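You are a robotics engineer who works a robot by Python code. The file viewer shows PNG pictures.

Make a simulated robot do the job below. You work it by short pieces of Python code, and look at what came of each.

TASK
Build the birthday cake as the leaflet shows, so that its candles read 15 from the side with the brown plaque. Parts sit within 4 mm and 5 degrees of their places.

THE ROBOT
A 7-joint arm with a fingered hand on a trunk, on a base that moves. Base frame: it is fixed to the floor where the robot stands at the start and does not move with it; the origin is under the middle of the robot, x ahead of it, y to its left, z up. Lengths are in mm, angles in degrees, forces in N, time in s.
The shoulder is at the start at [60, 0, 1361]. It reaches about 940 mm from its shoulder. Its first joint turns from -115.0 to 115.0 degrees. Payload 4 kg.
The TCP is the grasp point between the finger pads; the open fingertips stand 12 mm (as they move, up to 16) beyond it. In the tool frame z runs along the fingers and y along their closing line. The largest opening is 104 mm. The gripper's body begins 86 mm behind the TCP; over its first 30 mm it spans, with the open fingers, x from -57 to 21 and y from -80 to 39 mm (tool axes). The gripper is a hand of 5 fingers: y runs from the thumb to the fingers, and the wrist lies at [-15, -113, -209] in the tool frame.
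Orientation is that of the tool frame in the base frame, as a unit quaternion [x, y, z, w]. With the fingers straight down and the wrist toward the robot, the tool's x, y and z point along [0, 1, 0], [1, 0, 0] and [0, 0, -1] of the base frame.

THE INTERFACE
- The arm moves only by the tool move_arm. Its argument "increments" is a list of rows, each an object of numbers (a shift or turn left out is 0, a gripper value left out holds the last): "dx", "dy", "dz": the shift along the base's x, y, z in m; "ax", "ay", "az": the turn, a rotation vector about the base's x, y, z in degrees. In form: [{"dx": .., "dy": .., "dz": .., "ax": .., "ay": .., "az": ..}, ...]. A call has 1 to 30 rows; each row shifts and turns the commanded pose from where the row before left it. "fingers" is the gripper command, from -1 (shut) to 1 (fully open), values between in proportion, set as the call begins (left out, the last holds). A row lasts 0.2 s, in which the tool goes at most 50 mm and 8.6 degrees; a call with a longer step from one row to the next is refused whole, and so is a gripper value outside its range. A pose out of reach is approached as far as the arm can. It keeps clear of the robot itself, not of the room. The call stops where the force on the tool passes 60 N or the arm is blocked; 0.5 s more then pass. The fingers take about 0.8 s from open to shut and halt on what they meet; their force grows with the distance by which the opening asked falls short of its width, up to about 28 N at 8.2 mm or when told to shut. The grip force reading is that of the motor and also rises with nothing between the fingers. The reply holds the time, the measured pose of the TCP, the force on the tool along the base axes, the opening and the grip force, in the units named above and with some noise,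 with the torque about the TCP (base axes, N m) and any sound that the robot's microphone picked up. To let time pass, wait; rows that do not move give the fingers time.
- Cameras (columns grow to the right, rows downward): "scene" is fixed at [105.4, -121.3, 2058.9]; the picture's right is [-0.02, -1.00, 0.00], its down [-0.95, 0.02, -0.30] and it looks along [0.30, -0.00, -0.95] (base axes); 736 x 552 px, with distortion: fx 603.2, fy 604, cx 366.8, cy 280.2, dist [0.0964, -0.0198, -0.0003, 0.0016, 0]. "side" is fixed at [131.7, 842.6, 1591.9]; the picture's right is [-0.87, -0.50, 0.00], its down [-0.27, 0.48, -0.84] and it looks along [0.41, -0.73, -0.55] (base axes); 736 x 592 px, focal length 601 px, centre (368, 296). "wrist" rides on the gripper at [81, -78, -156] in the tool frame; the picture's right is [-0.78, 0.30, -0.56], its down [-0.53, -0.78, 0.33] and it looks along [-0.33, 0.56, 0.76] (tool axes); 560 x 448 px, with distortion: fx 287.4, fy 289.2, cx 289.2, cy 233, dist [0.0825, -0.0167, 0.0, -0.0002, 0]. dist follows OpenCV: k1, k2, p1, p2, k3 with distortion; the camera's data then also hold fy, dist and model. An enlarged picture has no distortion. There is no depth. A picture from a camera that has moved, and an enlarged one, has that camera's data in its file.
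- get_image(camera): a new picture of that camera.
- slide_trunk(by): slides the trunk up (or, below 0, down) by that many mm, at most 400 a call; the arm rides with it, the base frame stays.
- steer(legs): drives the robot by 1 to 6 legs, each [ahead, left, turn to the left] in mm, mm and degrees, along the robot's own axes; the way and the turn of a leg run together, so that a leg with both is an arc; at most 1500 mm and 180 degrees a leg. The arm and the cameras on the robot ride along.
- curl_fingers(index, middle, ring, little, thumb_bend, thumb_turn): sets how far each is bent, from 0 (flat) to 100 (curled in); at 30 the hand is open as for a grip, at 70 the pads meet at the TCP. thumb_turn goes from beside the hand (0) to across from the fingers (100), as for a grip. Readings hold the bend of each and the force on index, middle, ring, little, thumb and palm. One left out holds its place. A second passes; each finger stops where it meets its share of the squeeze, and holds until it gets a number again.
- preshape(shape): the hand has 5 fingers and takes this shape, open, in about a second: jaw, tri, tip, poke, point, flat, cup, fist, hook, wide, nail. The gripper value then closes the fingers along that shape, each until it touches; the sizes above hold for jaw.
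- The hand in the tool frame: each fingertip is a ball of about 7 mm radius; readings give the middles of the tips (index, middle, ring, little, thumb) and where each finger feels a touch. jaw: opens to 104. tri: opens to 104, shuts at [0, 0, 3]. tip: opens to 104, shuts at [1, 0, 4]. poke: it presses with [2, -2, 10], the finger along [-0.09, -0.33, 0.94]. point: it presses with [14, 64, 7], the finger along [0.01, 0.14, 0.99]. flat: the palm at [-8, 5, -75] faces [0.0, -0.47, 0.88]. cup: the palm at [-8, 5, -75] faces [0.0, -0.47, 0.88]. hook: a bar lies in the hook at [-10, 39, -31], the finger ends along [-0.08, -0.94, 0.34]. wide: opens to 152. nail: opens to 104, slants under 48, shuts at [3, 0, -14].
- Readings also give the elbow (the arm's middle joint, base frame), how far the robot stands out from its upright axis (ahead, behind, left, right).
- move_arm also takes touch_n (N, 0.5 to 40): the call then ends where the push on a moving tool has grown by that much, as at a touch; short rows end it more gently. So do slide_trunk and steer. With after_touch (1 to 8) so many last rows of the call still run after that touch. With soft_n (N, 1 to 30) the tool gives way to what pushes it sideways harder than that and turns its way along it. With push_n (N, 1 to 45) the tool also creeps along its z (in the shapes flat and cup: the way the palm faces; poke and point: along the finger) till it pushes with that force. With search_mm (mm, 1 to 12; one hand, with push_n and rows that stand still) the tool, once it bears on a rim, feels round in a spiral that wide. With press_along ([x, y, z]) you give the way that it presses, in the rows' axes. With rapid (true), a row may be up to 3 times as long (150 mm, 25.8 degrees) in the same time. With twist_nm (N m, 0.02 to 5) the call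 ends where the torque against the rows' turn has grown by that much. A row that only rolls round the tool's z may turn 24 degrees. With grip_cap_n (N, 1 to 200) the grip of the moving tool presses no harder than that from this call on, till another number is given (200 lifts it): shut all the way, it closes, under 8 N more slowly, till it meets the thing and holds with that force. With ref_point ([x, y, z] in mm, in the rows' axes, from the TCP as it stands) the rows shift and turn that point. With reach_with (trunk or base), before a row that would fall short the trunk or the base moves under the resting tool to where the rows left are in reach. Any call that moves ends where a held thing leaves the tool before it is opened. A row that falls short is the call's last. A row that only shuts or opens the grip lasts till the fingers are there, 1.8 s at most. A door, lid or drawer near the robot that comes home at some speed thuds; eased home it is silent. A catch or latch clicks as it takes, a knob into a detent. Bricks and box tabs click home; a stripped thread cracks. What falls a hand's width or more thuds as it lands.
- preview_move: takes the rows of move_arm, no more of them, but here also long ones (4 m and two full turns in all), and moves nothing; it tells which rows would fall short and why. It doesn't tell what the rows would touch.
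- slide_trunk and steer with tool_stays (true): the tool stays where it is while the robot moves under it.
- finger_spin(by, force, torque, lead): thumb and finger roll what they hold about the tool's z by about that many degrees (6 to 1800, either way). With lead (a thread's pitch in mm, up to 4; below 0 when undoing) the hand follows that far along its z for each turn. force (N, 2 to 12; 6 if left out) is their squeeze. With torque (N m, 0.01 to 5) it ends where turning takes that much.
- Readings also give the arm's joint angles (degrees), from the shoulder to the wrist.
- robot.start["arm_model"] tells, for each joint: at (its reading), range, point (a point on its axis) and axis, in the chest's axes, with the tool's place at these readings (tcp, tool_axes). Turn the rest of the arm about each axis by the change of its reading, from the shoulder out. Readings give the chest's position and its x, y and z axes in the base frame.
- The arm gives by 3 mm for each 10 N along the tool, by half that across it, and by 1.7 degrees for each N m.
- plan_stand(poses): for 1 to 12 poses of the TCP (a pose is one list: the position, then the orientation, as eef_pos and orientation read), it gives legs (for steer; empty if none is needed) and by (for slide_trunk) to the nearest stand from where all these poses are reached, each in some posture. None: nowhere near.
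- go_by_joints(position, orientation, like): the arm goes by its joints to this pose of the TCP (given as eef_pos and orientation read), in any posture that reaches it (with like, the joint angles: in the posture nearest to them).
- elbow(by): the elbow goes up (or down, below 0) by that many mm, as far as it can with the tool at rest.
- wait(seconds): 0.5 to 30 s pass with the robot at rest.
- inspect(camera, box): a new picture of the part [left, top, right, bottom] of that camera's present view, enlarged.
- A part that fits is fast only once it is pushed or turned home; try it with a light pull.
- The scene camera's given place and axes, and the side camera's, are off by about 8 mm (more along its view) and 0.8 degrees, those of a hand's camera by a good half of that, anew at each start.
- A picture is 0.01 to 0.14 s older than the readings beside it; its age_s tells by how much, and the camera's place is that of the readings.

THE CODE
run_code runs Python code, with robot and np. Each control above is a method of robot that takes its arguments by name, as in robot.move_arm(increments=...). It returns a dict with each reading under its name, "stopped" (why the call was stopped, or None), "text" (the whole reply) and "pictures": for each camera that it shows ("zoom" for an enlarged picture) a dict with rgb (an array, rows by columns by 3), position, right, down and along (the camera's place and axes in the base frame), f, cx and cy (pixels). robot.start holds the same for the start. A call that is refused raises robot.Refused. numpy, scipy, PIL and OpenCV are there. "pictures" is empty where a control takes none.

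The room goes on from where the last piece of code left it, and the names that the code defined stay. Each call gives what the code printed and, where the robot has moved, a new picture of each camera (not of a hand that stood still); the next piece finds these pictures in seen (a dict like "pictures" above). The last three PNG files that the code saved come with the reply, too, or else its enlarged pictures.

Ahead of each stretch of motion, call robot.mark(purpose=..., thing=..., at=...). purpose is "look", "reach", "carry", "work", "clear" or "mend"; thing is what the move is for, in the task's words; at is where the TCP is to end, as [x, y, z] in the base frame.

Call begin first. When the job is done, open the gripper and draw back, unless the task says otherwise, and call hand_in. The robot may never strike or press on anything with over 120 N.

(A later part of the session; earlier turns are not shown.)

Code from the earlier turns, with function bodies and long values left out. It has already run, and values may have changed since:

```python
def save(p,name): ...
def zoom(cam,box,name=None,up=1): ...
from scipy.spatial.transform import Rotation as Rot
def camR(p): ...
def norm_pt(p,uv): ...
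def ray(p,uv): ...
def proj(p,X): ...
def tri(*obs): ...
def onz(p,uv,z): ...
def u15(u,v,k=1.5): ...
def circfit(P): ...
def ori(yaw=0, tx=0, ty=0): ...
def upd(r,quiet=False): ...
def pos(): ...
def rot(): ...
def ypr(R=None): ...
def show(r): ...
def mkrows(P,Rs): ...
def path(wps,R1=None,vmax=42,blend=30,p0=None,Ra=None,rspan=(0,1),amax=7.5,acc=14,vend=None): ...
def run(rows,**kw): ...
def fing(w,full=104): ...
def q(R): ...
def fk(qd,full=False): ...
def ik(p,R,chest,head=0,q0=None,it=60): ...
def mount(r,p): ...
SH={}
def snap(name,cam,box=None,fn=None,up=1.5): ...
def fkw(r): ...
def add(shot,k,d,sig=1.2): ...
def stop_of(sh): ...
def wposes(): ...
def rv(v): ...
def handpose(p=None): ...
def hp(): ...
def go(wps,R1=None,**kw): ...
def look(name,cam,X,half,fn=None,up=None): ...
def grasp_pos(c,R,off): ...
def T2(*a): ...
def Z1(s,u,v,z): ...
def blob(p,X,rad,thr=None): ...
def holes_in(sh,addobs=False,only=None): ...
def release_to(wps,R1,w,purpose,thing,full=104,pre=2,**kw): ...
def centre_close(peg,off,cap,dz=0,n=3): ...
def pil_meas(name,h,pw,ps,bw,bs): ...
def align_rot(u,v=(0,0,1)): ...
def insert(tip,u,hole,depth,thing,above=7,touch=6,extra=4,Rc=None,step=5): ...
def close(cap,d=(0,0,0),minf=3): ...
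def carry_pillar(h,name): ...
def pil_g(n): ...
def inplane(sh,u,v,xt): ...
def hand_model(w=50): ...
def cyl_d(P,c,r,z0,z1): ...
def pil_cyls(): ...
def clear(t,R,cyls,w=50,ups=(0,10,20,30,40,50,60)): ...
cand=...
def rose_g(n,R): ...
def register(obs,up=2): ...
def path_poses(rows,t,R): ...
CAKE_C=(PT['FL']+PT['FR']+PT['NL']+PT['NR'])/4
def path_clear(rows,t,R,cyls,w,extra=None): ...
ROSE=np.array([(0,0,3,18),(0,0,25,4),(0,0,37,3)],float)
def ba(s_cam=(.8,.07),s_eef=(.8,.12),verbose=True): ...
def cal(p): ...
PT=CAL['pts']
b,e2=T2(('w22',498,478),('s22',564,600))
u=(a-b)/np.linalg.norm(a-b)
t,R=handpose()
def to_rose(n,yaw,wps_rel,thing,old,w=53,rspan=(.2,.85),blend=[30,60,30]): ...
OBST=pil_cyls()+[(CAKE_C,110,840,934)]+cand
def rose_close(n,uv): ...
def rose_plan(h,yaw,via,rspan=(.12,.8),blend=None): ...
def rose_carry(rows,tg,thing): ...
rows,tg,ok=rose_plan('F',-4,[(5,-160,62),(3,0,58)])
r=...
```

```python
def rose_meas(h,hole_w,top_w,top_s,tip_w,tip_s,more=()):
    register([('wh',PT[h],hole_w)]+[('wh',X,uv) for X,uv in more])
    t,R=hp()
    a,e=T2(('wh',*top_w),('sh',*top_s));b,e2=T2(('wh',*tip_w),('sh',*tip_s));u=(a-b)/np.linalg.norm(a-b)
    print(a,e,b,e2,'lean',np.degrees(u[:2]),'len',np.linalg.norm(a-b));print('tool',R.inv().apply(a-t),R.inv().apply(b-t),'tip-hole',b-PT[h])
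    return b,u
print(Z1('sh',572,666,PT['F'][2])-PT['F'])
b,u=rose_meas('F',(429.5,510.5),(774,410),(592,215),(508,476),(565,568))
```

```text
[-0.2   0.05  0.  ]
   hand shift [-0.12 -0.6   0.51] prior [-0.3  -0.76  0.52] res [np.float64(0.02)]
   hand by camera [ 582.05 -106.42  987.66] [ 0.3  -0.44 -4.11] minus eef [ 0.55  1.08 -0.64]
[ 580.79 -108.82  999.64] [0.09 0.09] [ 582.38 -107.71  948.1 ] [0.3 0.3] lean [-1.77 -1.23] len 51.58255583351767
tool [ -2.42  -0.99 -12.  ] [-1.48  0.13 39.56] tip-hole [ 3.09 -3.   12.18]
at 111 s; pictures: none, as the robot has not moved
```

```python
def rose_tip(top_w,top_s,tip_w,tip_s,L=50.4):
    a,_=T2(('wh',*top_w),('sh',*top_s));b0,_=T2(('wh',*tip_w),('sh',*tip_s))
    o,d=ray(cal(SH['sh']),u15(*tip_s,1.5));s0=(b0-o)@d
    ss=np.linspace(s0-8,s0+8,321);c=[((s-s0)/1.5)**2+((np.linalg.norm(o+d*s-a)-L)/.4)**2 for s in ss];b=o+d*ss[np.argmin(c)]
    u=(a-b)/np.linalg.norm(a-b);print('fused tip',b,'lean',np.degrees(u[:2]));return b,u
b,u=rose_tip((774,410),(592,215),(508,476),(565,568))
r=insert(b,u,PT['F'],24,'pink rose',above=5,touch=4,extra=3,step=4)
t,R=handpose();_=look('s25','side',t+[0,0,10],70,'b.png')
```

```text
fused tip [ 581.41 -106.35  949.04] lean [-0.7 -2.8]
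t 113.7 pos [579.3, -103.2, 949.6] rpy [-2.52  0.15 -4.14] F [0.2, -0.1, -0.1] T [0.0, 0.0, -0.02] w 26.1 gf 9.1 ff [3.1, 5.9, 0.1, 0.0, 8.2, 0.0] STOP stopped in row 11: the force on the tool changed by as much as was asked; the commanded pose now lies on the row's line, as far along as the tool got
    ['touch: [[5.8, 13.6, 3.4], [-7.5, 15.1, 3.3], -, -, [-1.2, -17.0, 2.3]]', "joints allow a turn about the tool's z of: [150.0, -360.0]", "stopped in row 11: the force on the tool changed by as much as was asked; the commanded pose now lies on the row's line, as far along as the tool got"]
   hand by camera [ 579.83 -101.43  948.84] [-2.51  0.12 -4.1 ] minus eef [ 0.53  1.77 -0.76]
   short of seat by -1.6457642802414512
at 114 s; pictures: scene, wrist, side, b.png
```

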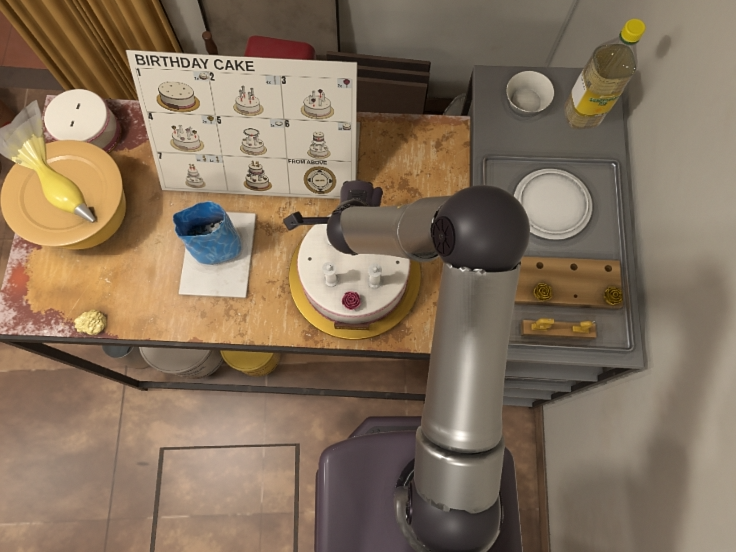

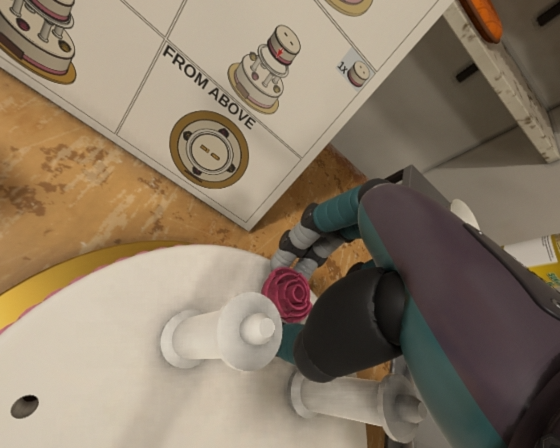

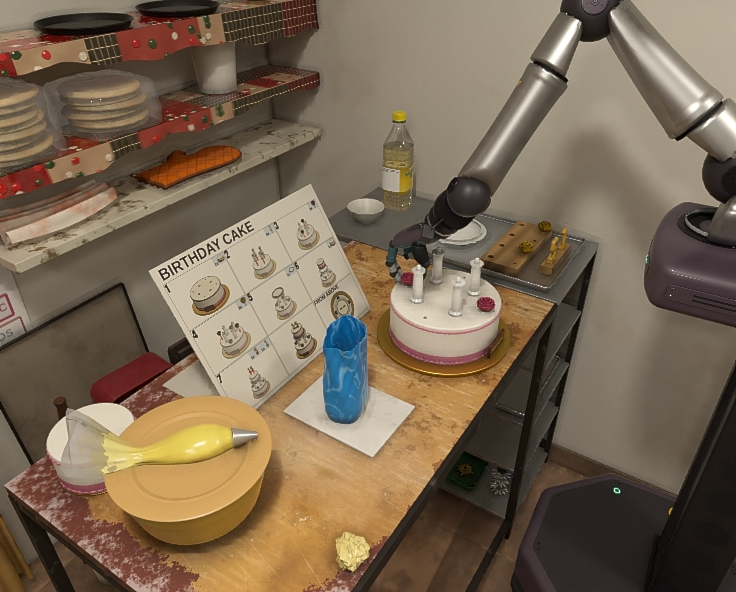

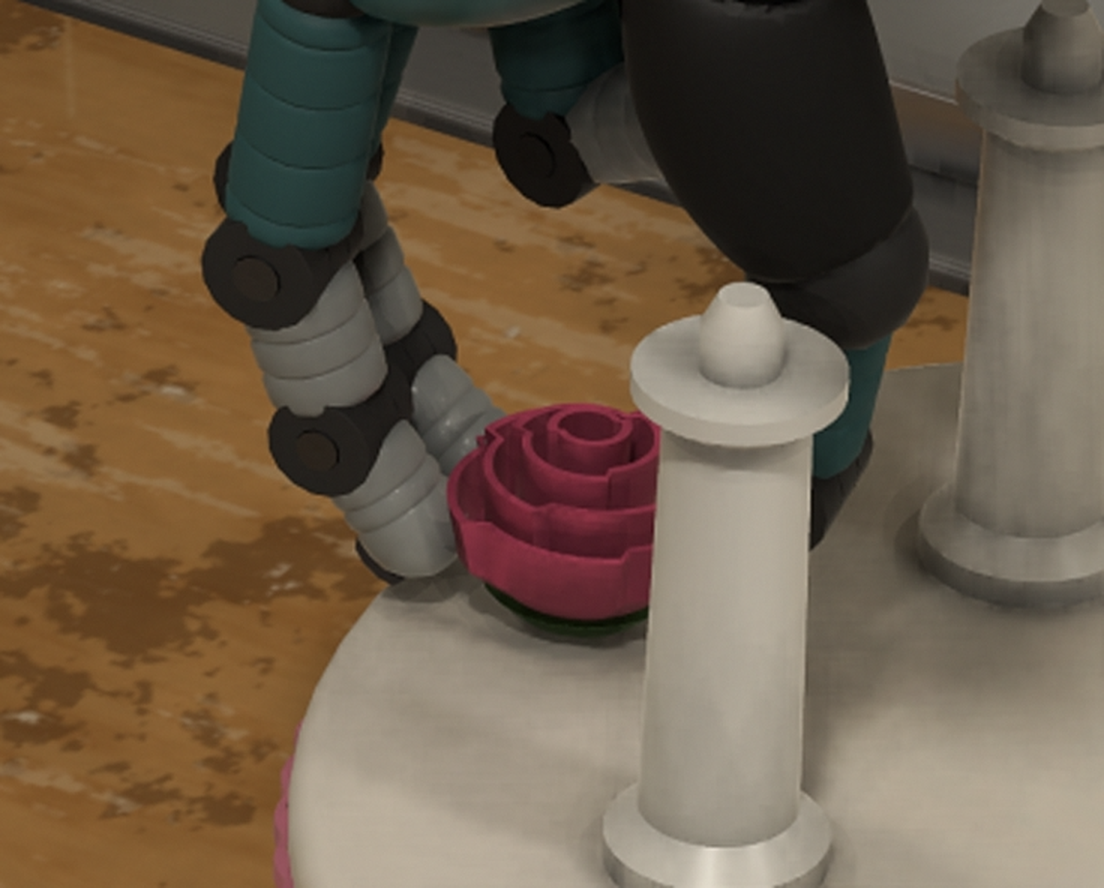

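```python
r=to_rose('ro2',32,[(6,0,125)],'yellow rose','pink rose',w=51,rspan=(.22,.85),blend=[45,60,30])
```

```text
19 [  8.  11.  15.  32.  38.  38.  58.  73.  99. 122. 122.  87.  57.  36.  29.  21.  18.  18.  17.] every row is in reach
t 115.1 pos [579.1, -103.3, 949.8] rpy [-2.52  0.15 -4.14] F [-0.5, -0.3, 1.3] T [0.0, -0.02, 0.01] w 51.0 gf 0.0 ff [0.0, 0.1, 0.0, 0.0, 0.0, 0.0] STOP None
    ['mean force: [0.41, -0.01, 0.0]', "joints allow a turn about the tool's z of: [150.0, -360.0]"]
t 120.1 pos [437.6, -478.5, 889.9] rpy [-0.1  -0.06 32.36] F [-0.2, -0.7, -0.2] T [0.01, 0.01, 0.0] w 51.0 gf 0.1 ff [0.0, 0.1, 0.0, 0.0, 0.0, 0.0] STOP None
    ["joints allow a turn about the tool's z of: [180.0, -270.0]"]
   hand by camera [ 438.83 -477.66  890.92] [-0.11  0.01 32.28] minus eef [1.23 0.84 1.02]
[ 0.88  1.21 -4.67] [65.8, 61.6, 22.8, 99.2, -136.9, -25.3, 52.8]
at 120 s; pictures: scene, wrist, side, a.png, b.png
```

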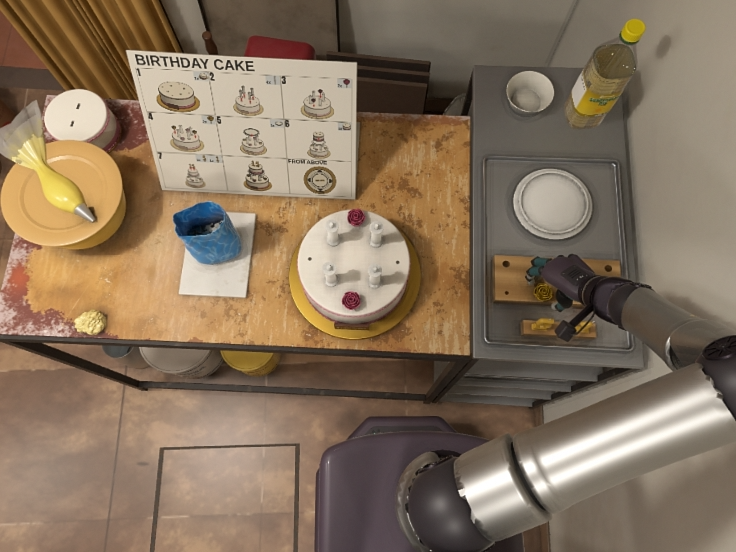

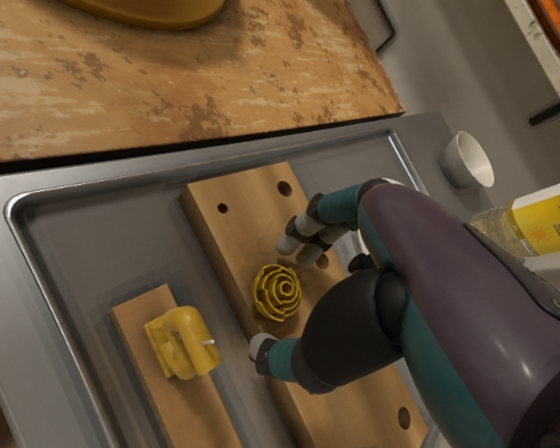

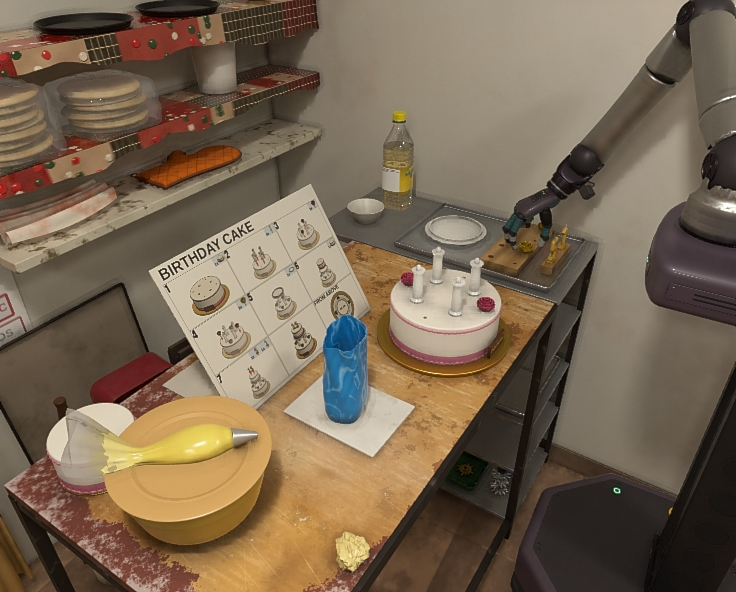

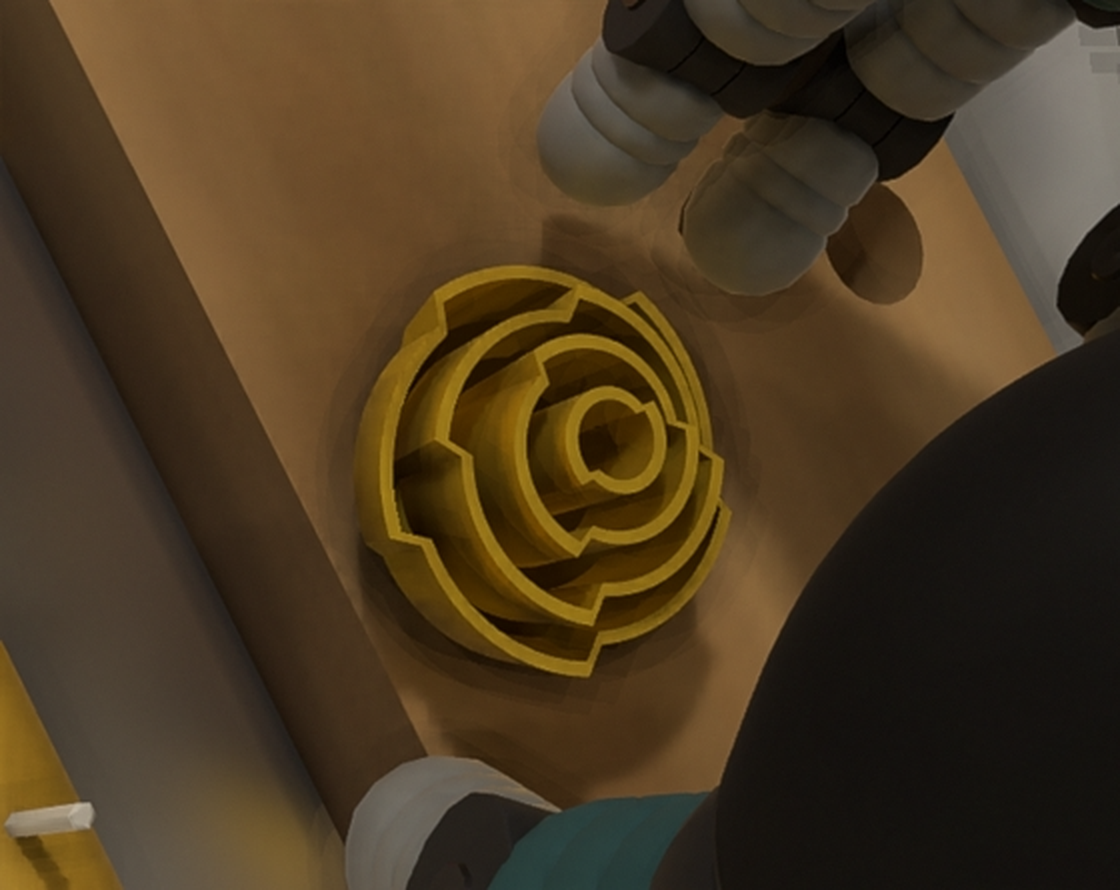

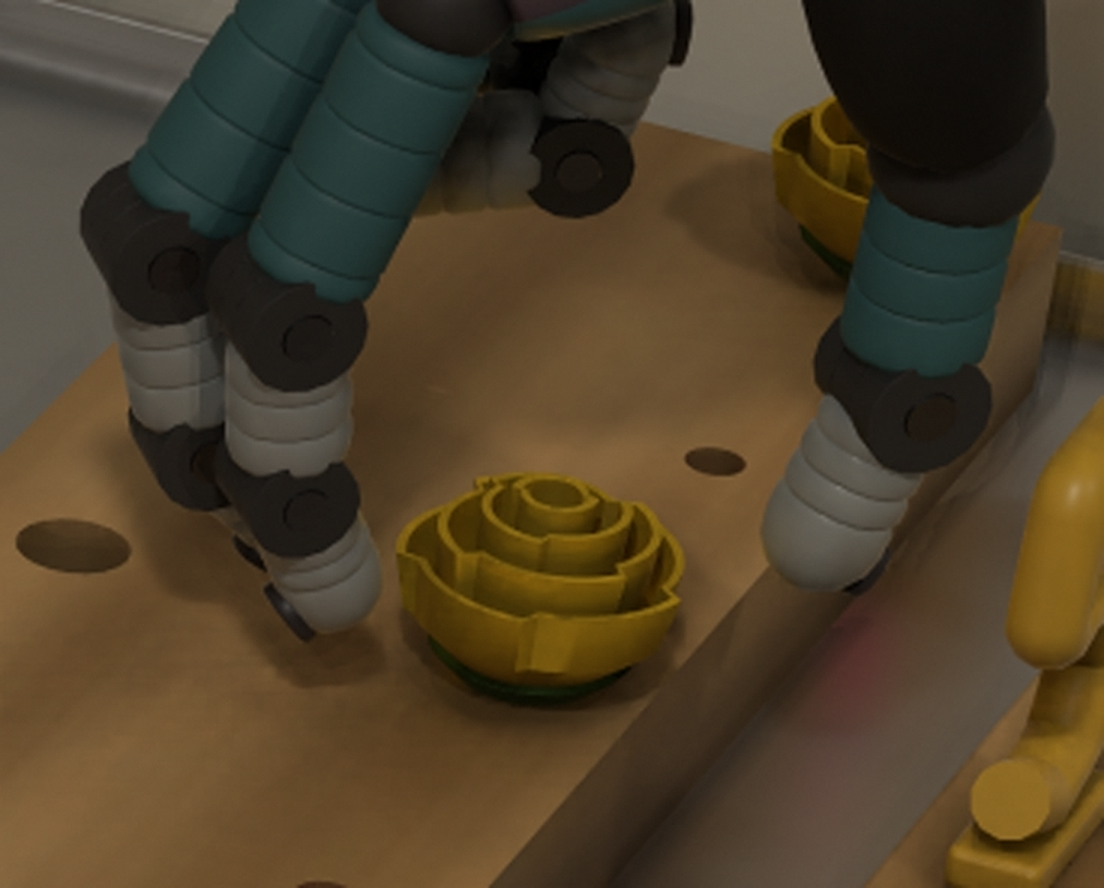

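```python
r=rose_close('ro2',(616,440))
rows,tg,ok=rose_plan('L',86,[(-20,-250,92),(0,4,92)],blend=[50,80,50],rspan=(.12,.75))
if ok and r['finger forces'][4]>2: r=rose_carry(rows,tg,'yellow rose');_=look('zh','scene',tg+[0,0,-20],70,'c.png')
```

```text
rose in tool [ 1.56  1.26 -4.67]
t 121.8 pos [439.1, -475.7, 884.9] rpy [-0.1  -0.06 32.36] F [-0.8, 0.3, -0.4] T [0.02, -0.01, 0.03] w 29.8 gf 6.7 ff [2.2, 3.4, 0.1, 0.0, 5.4, 0.1] STOP None
    ['mean force: [-0.22, -0.06, -0.08]', 'touch: [[6.1, 15.6, 3.3], [-7.3, 15.6, 2.4], -, -, [0.9, -15.5, 1.6]]', "joints allow a turn about the tool's z of: [180.0, -270.0]"]
[[8.9, 19.6, 4.5], [-8.6, 20.5, 3.7], [-24.8, -7.5, -59.6], [-35.8, -8.5, -66.1], [2.1, -22.0, 3.3]]
20 [ 20.  22.  27.  36.  56.  85. 118. 133. 115.  90.  66.  44.  41.  47.  41.  42.  32.  24.  20.  14.] every row is in reach
t 126.8 pos [499.8, -10.3, 986.7] rpy [-0.23  0.11 85.64] F [0.2, 0.6, -0.7] T [0.01, 0.0, 0.01] w 27.4 gf 6.3 ff [1.9, 3.6, 0.0, 0.0, 5.0, 0.0] STOP None
    ['touch: [[6.4, 15.8, 2.9], [-7.8, 17.0, 3.3], -, -, [-0.8, -16.0, 2.0]]', "joints allow a turn about the tool's z of: [260.0, -280.0]"]
[3.2, 48.7, 22.0, 98.6, -139.8, -30.8, 70.2]
   hand by camera [499.14  -9.03 985.86] [-0.14 -0.07 85.72] minus eef [-0.66  1.27 -0.84]
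at 127 s; pictures: scene, wrist, side, a.png, b.png, c.png
```

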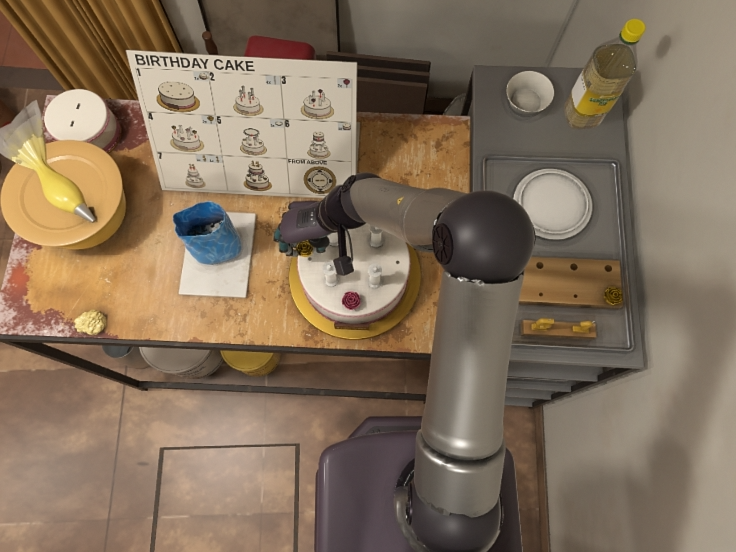

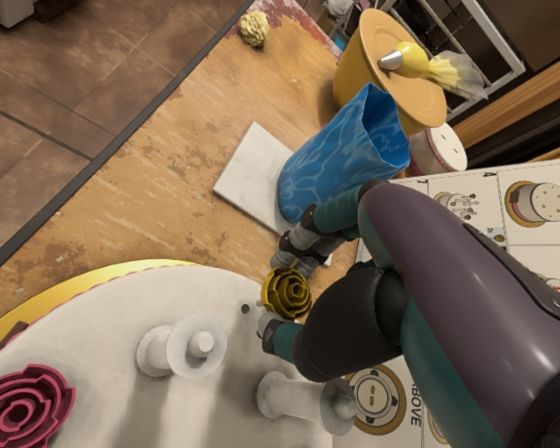

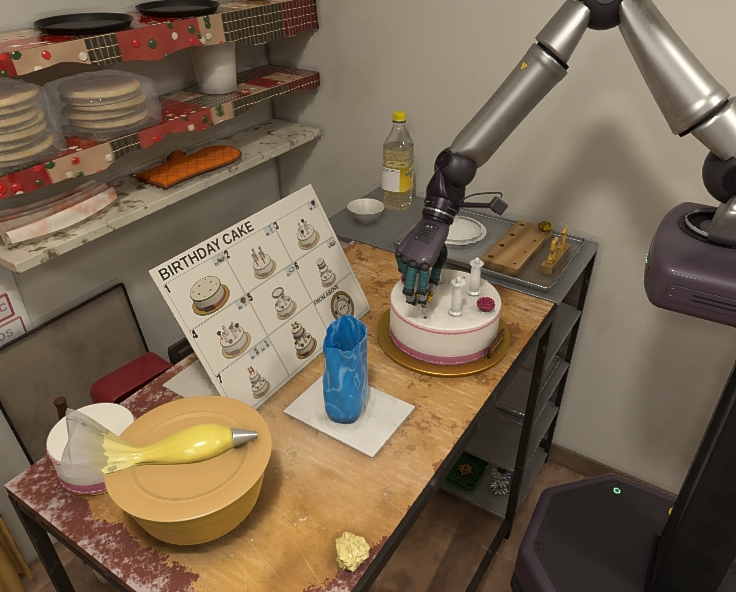

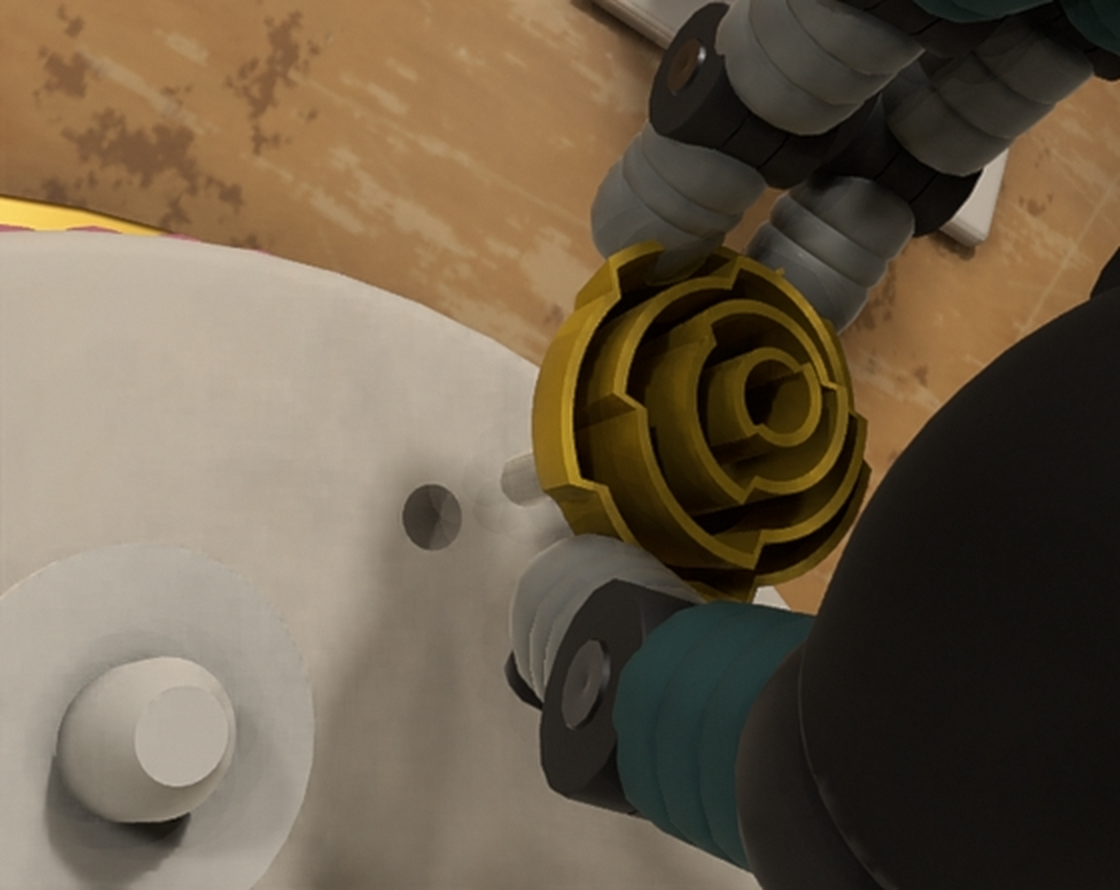

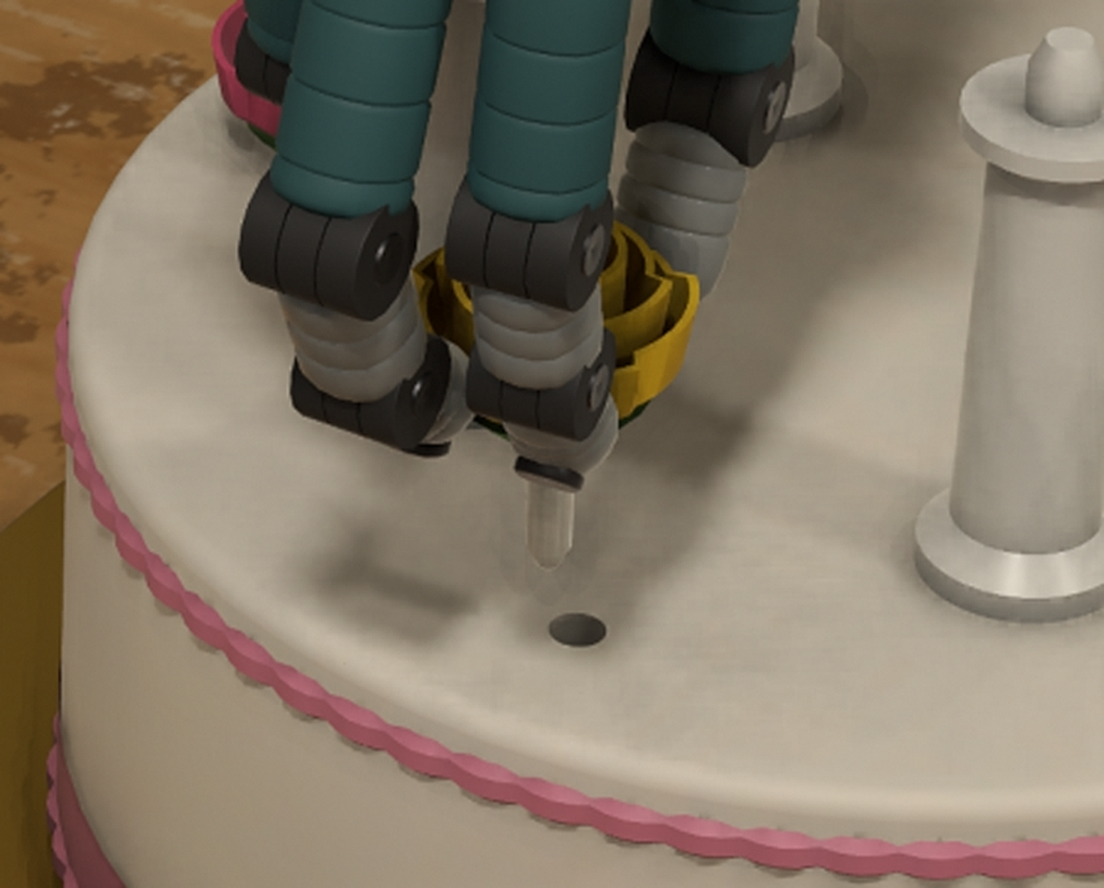

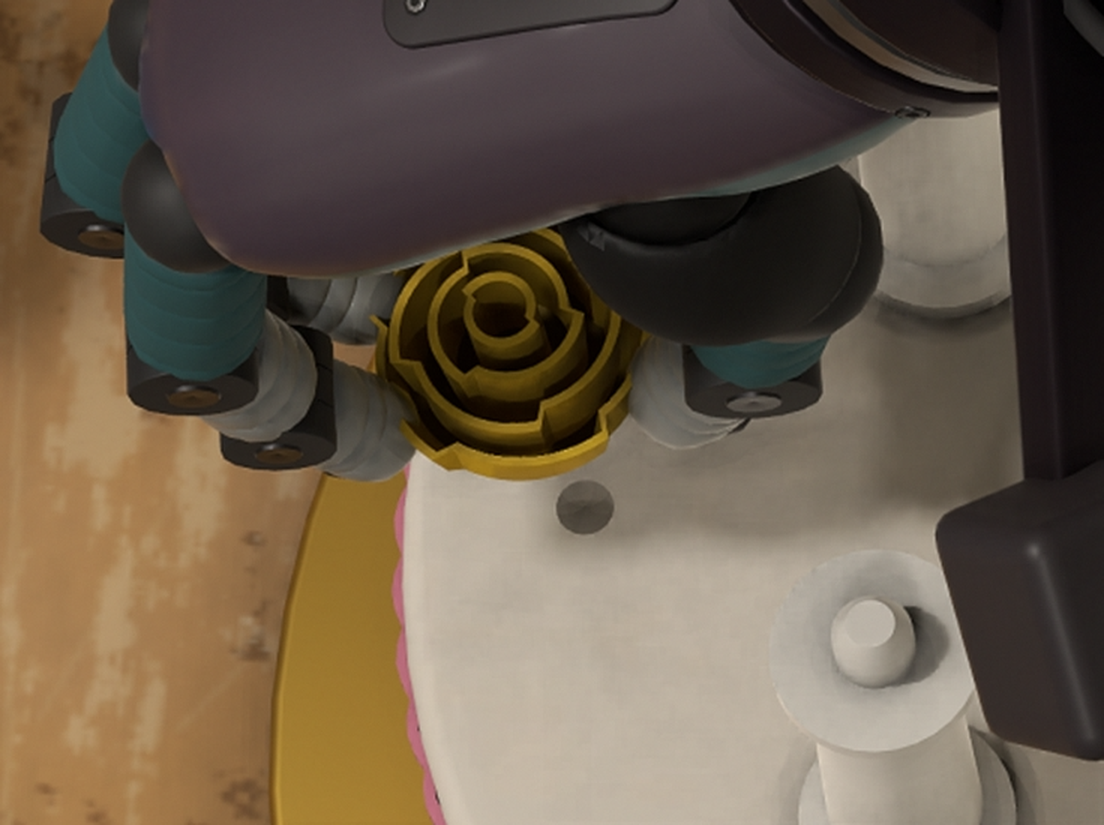

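```python
snap('wL_top','wrist',[390,100,490,190],'c.png',2);snap('wL_far','wrist',[300,0,520,190])
register([('wh',PT['L'],(432,517))]);t,R=hp()
a,e=T2(('wh',778,396),('zh',501,306));b,e2=T2(('wh',513,479),('sh',548,564));u=(a-b)/np.linalg.norm(a-b)
print(a,e,b,e2,'lean',np.degrees(u[:2]),'len',np.linalg.norm(a-b));print('tool',R.inv().apply(a-t),R.inv().apply(b-t),'tip-hole',b-PT['L'])
if abs(np.linalg.norm(a-b)-50.4)<2 and u[2]>.995:
    r=insert(b,u,PT['L'],24,'yellow rose',above=5,touch=4,extra=3,step=3)
    t,R=handpose();_=look('s26','side',t+[0,0,10],70,'b.png');_=look('z26','scene',t,70,'a.png')
```

```text
hand shift [ 0.3  -1.1   0.22] prior [ 0.3  -0.57  0.38] res [np.float64(0.05)]
   hand by camera [499.45 -10.13 986.08] [-0.14 -0.07 85.72] minus eef [-0.35  0.17 -0.62]
[502.7   -9.3  996.88] [0.17 0.17] [500.96 -10.3  947.77] [0.13 0.13] lean [2.03 1.17] len 49.15789360487552
tool [ -3.21   1.08 -10.79] [-1.44 -0.1  38.32] tip-hole [ 2.92  4.04 11.87]
t 130.2 pos [494.5, -18.6, 954.5] rpy [-2.14 -1.11 85.89] F [-0.2, -0.9, -0.9] T [-0.04, -0.03, 0.03] w 0.0 gf 7.0 ff [0.1, 0.1, 0.1, 0.0, 0.1, 0.0] STOP stopped in row 15: the held thing left the tool; the commanded pose is now the measured one
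    ["joints allow a turn about the tool's z of: [180.0, -280.0]", 'stopped in row 15: the held thing left the tool; the commanded pose is now the measured one']
   hand by camera [494.79 -16.78 955.77] [-2.16 -1.1  85.99] minus eef [0.29 1.82 1.27]
   short of seat by 5.643454202561429
at 131 s; pictures: scene, wrist, side, c.png, b.png, a.png
```

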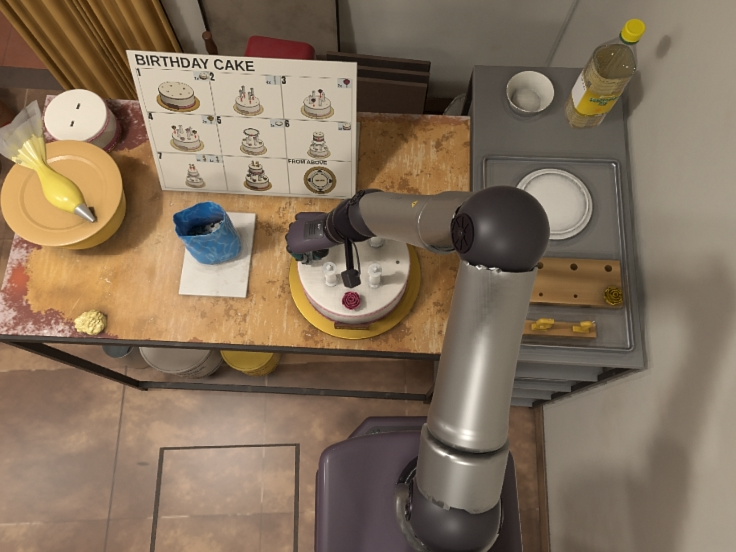

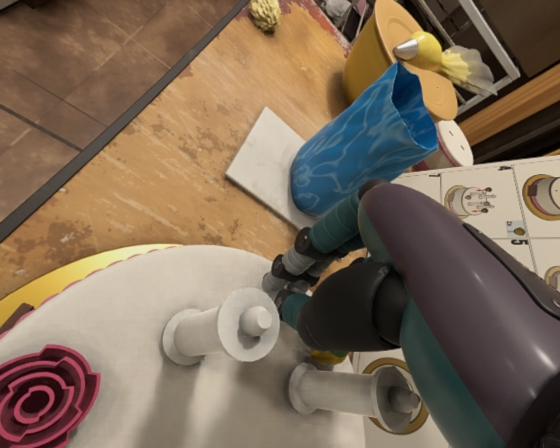

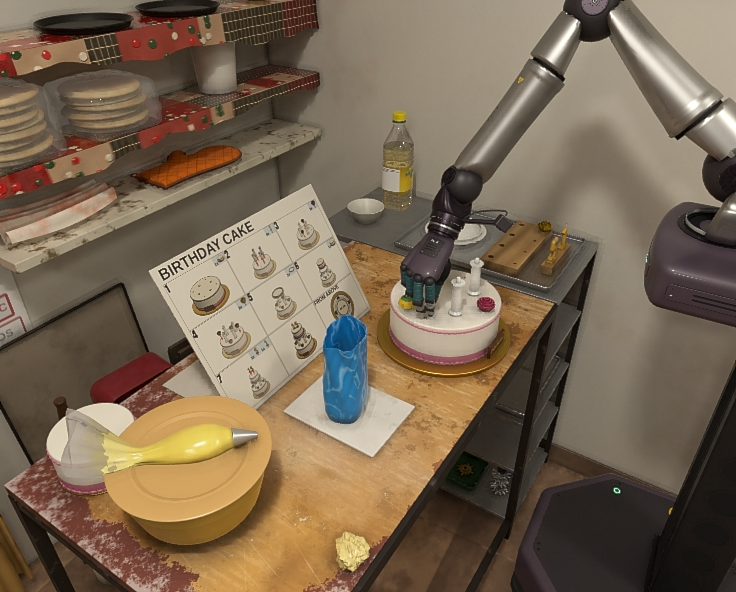

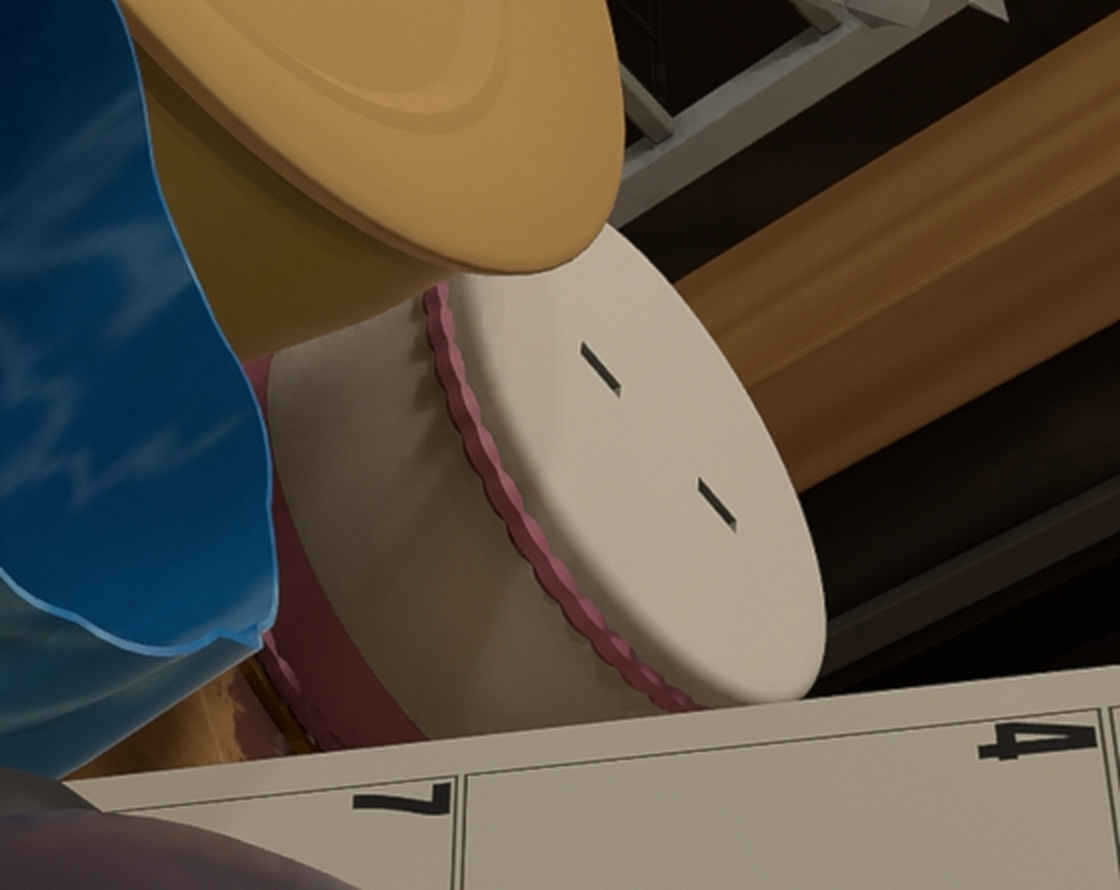

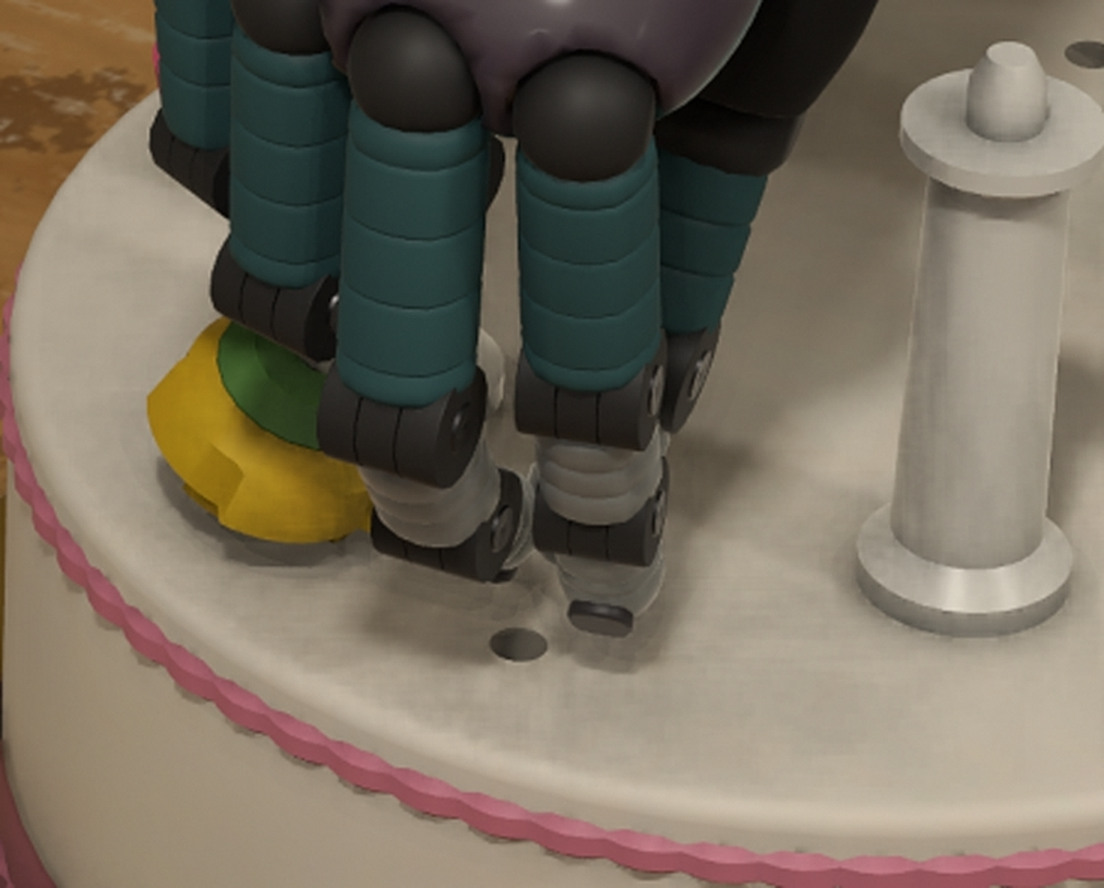

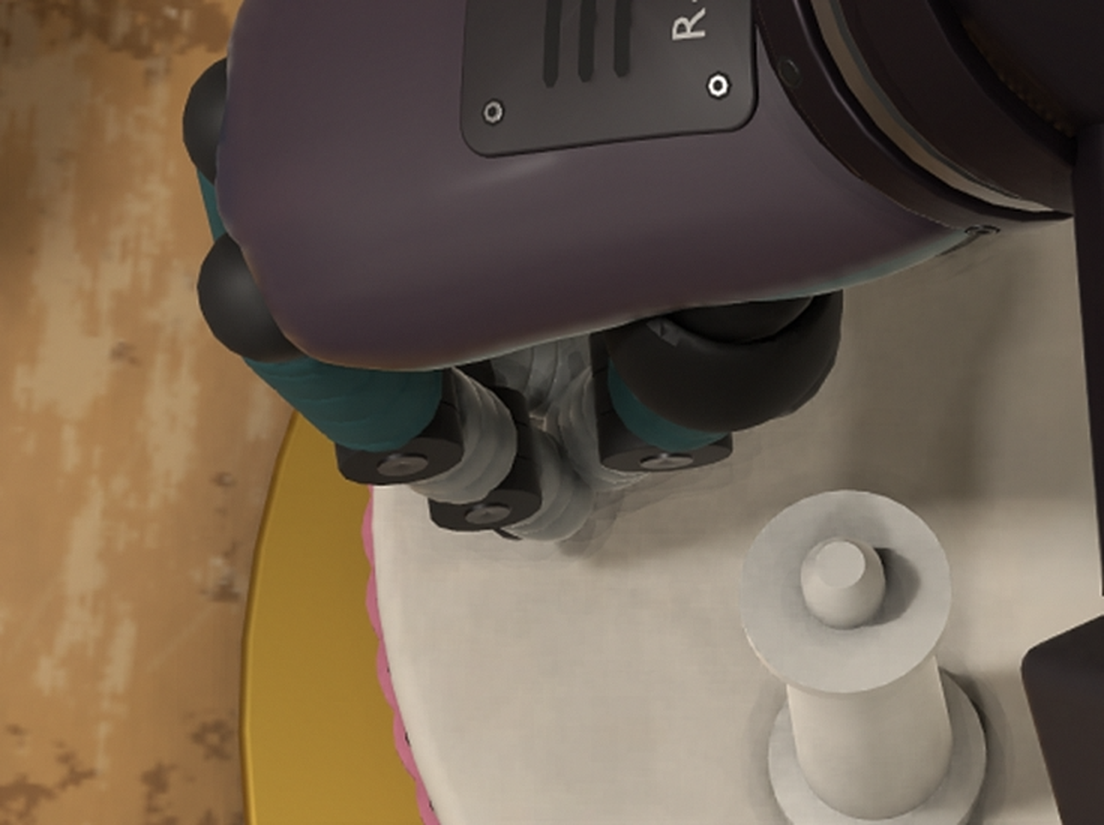

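```python
print(r['fingertips'],r['bend'])
look('s27','side',[525,-20,950],55,'a.png');snap('w27','wrist',[270,280,400,400],'b.png',2);_=look('z27','scene',[525,-20,950],90,'c.png')
print(Z1('s26',300,500,940))
```

```text
[[9.6, 3.1, 4.5], [-8.9, 3.1, 4.3], [-25.0, -7.0, -56.2], [-35.9, -7.4, -62.5], [0.3, -5.7, 2.5]] [70.0, 71.0, 95.0, 96.0, 70.0, 100.0]
[534.6  -24.56 940.  ]
at 131 s; pictures: a.png, b.png, c.png
```

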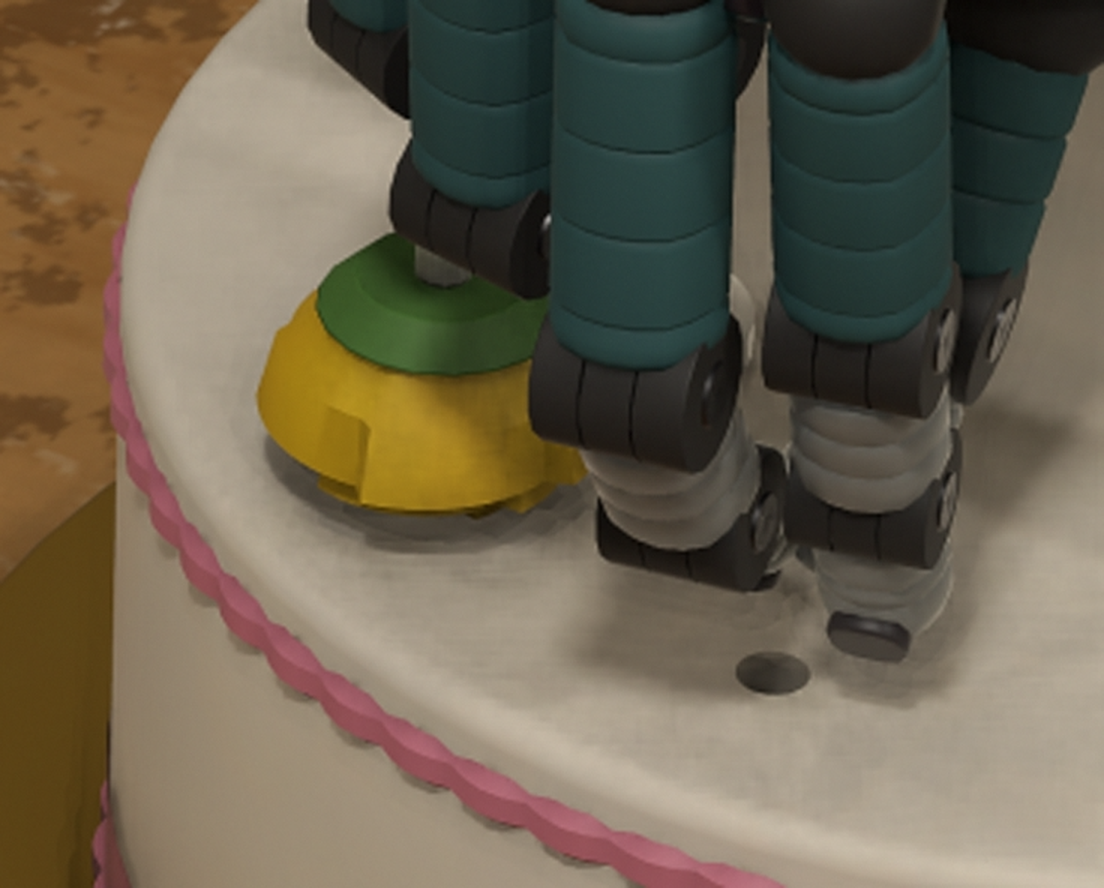

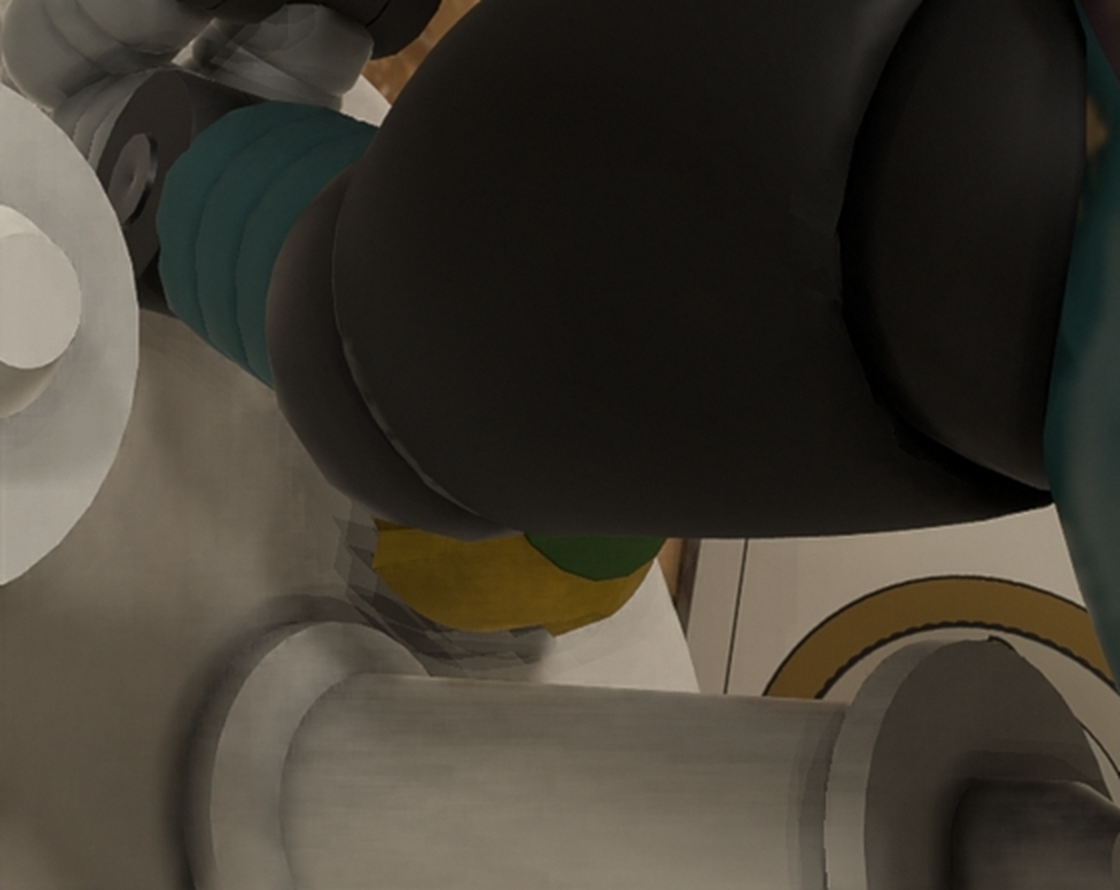

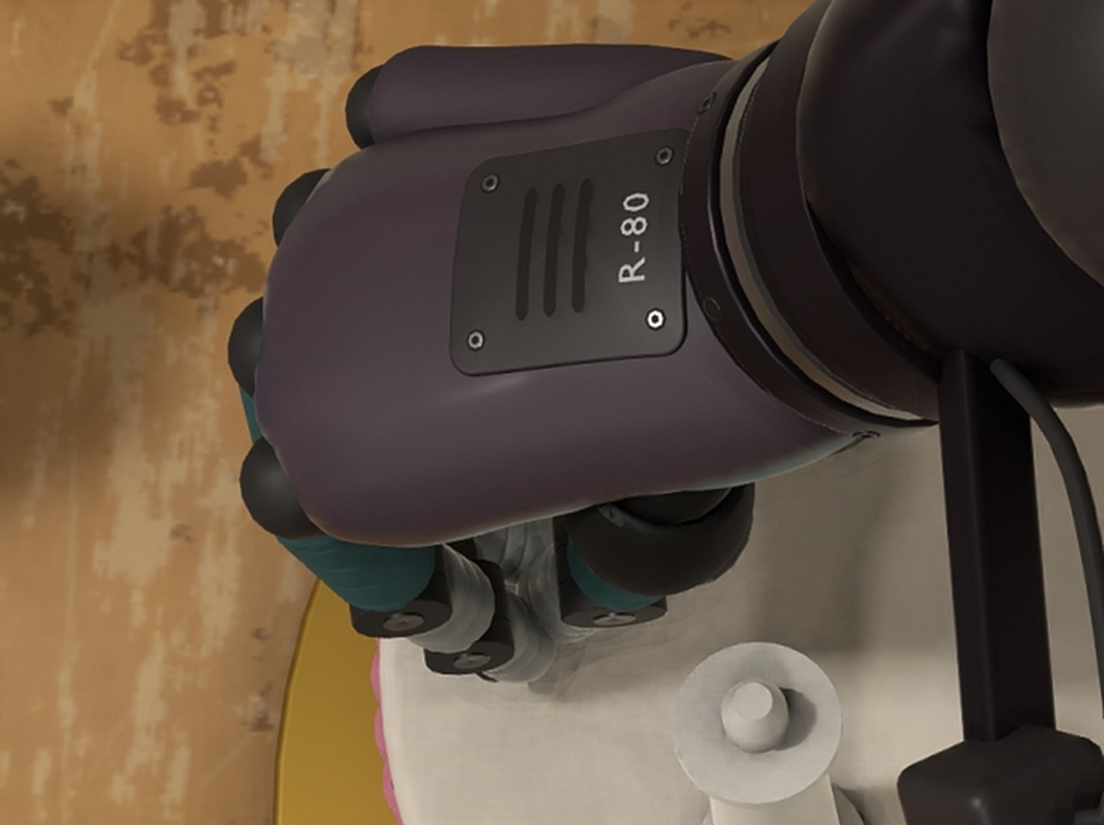

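```python
t,R=handpose()
robot.mark(purpose='mend',thing='yellow rose',at=[440,0,1075])
rows=path([t+[-3,2,95],(440,10,1075)],ori(40),p0=t,Ra=R,blend=25,rspan=(.45,1),acc=7,vend=12)
print(path_clear(rows,t,R,OBST+[((532,-22),18,936,960),((532,-22),4,960,987)],10))
r=run(rows)
r=upd(robot.preshape(shape='tip'));print(r['fingertips'],r['bend'])
t,R=hp()
look('s28','side',[532,-22,955],45,'a.png');look('z28','scene',[532,-22,950],60,'b.png');_=look('s28h','side',t+[0,0,50],130,'c.png')
```

```text
[ 4.  6.  7.  9. 14. 17. 20. 26. 32. 37. 41. 46. 53. 61. 67. 72.]
t 134.5 pos [441.0, 9.2, 1075.1] rpy [-0.06 -0.15 40.05] F [0.2, -0.6, 0.2] T [0.01, 0.0, 0.0] w 0.0 gf 9.3 ff [0.1, 0.1, 0.1, 0.0, 0.0, 0.1] STOP None
    ["joints allow a turn about the tool's z of: [220.0, -330.0]"]
t 135.4 pos [441.1, 9.2, 1075.1] rpy [-0.1  -0.05 40.1 ] F [0.1, 0.1, 0.2] T [0.02, 0.04, -0.01] w 94.7 gf 0.1 ff [0.0, 0.0, 0.1, 0.0, 0.1, 0.0] STOP None
[[2.7, 54.2, 4.7], [-8.9, -5.4, -46.1], [-24.7, -7.0, -59.7], [-37.0, -6.8, -64.8], [-0.6, -56.1, 3.2]] [33.0, 93.0, 98.0, 98.0, 34.0, 98.0]
   hand by camera [ 440.67    8.62 1074.3 ] [-0.08 -0.15 40.12] minus eef [-0.43 -0.58 -0.8 ]
at 136 s; pictures: scene, wrist, side, a.png, b.png, c.png
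```

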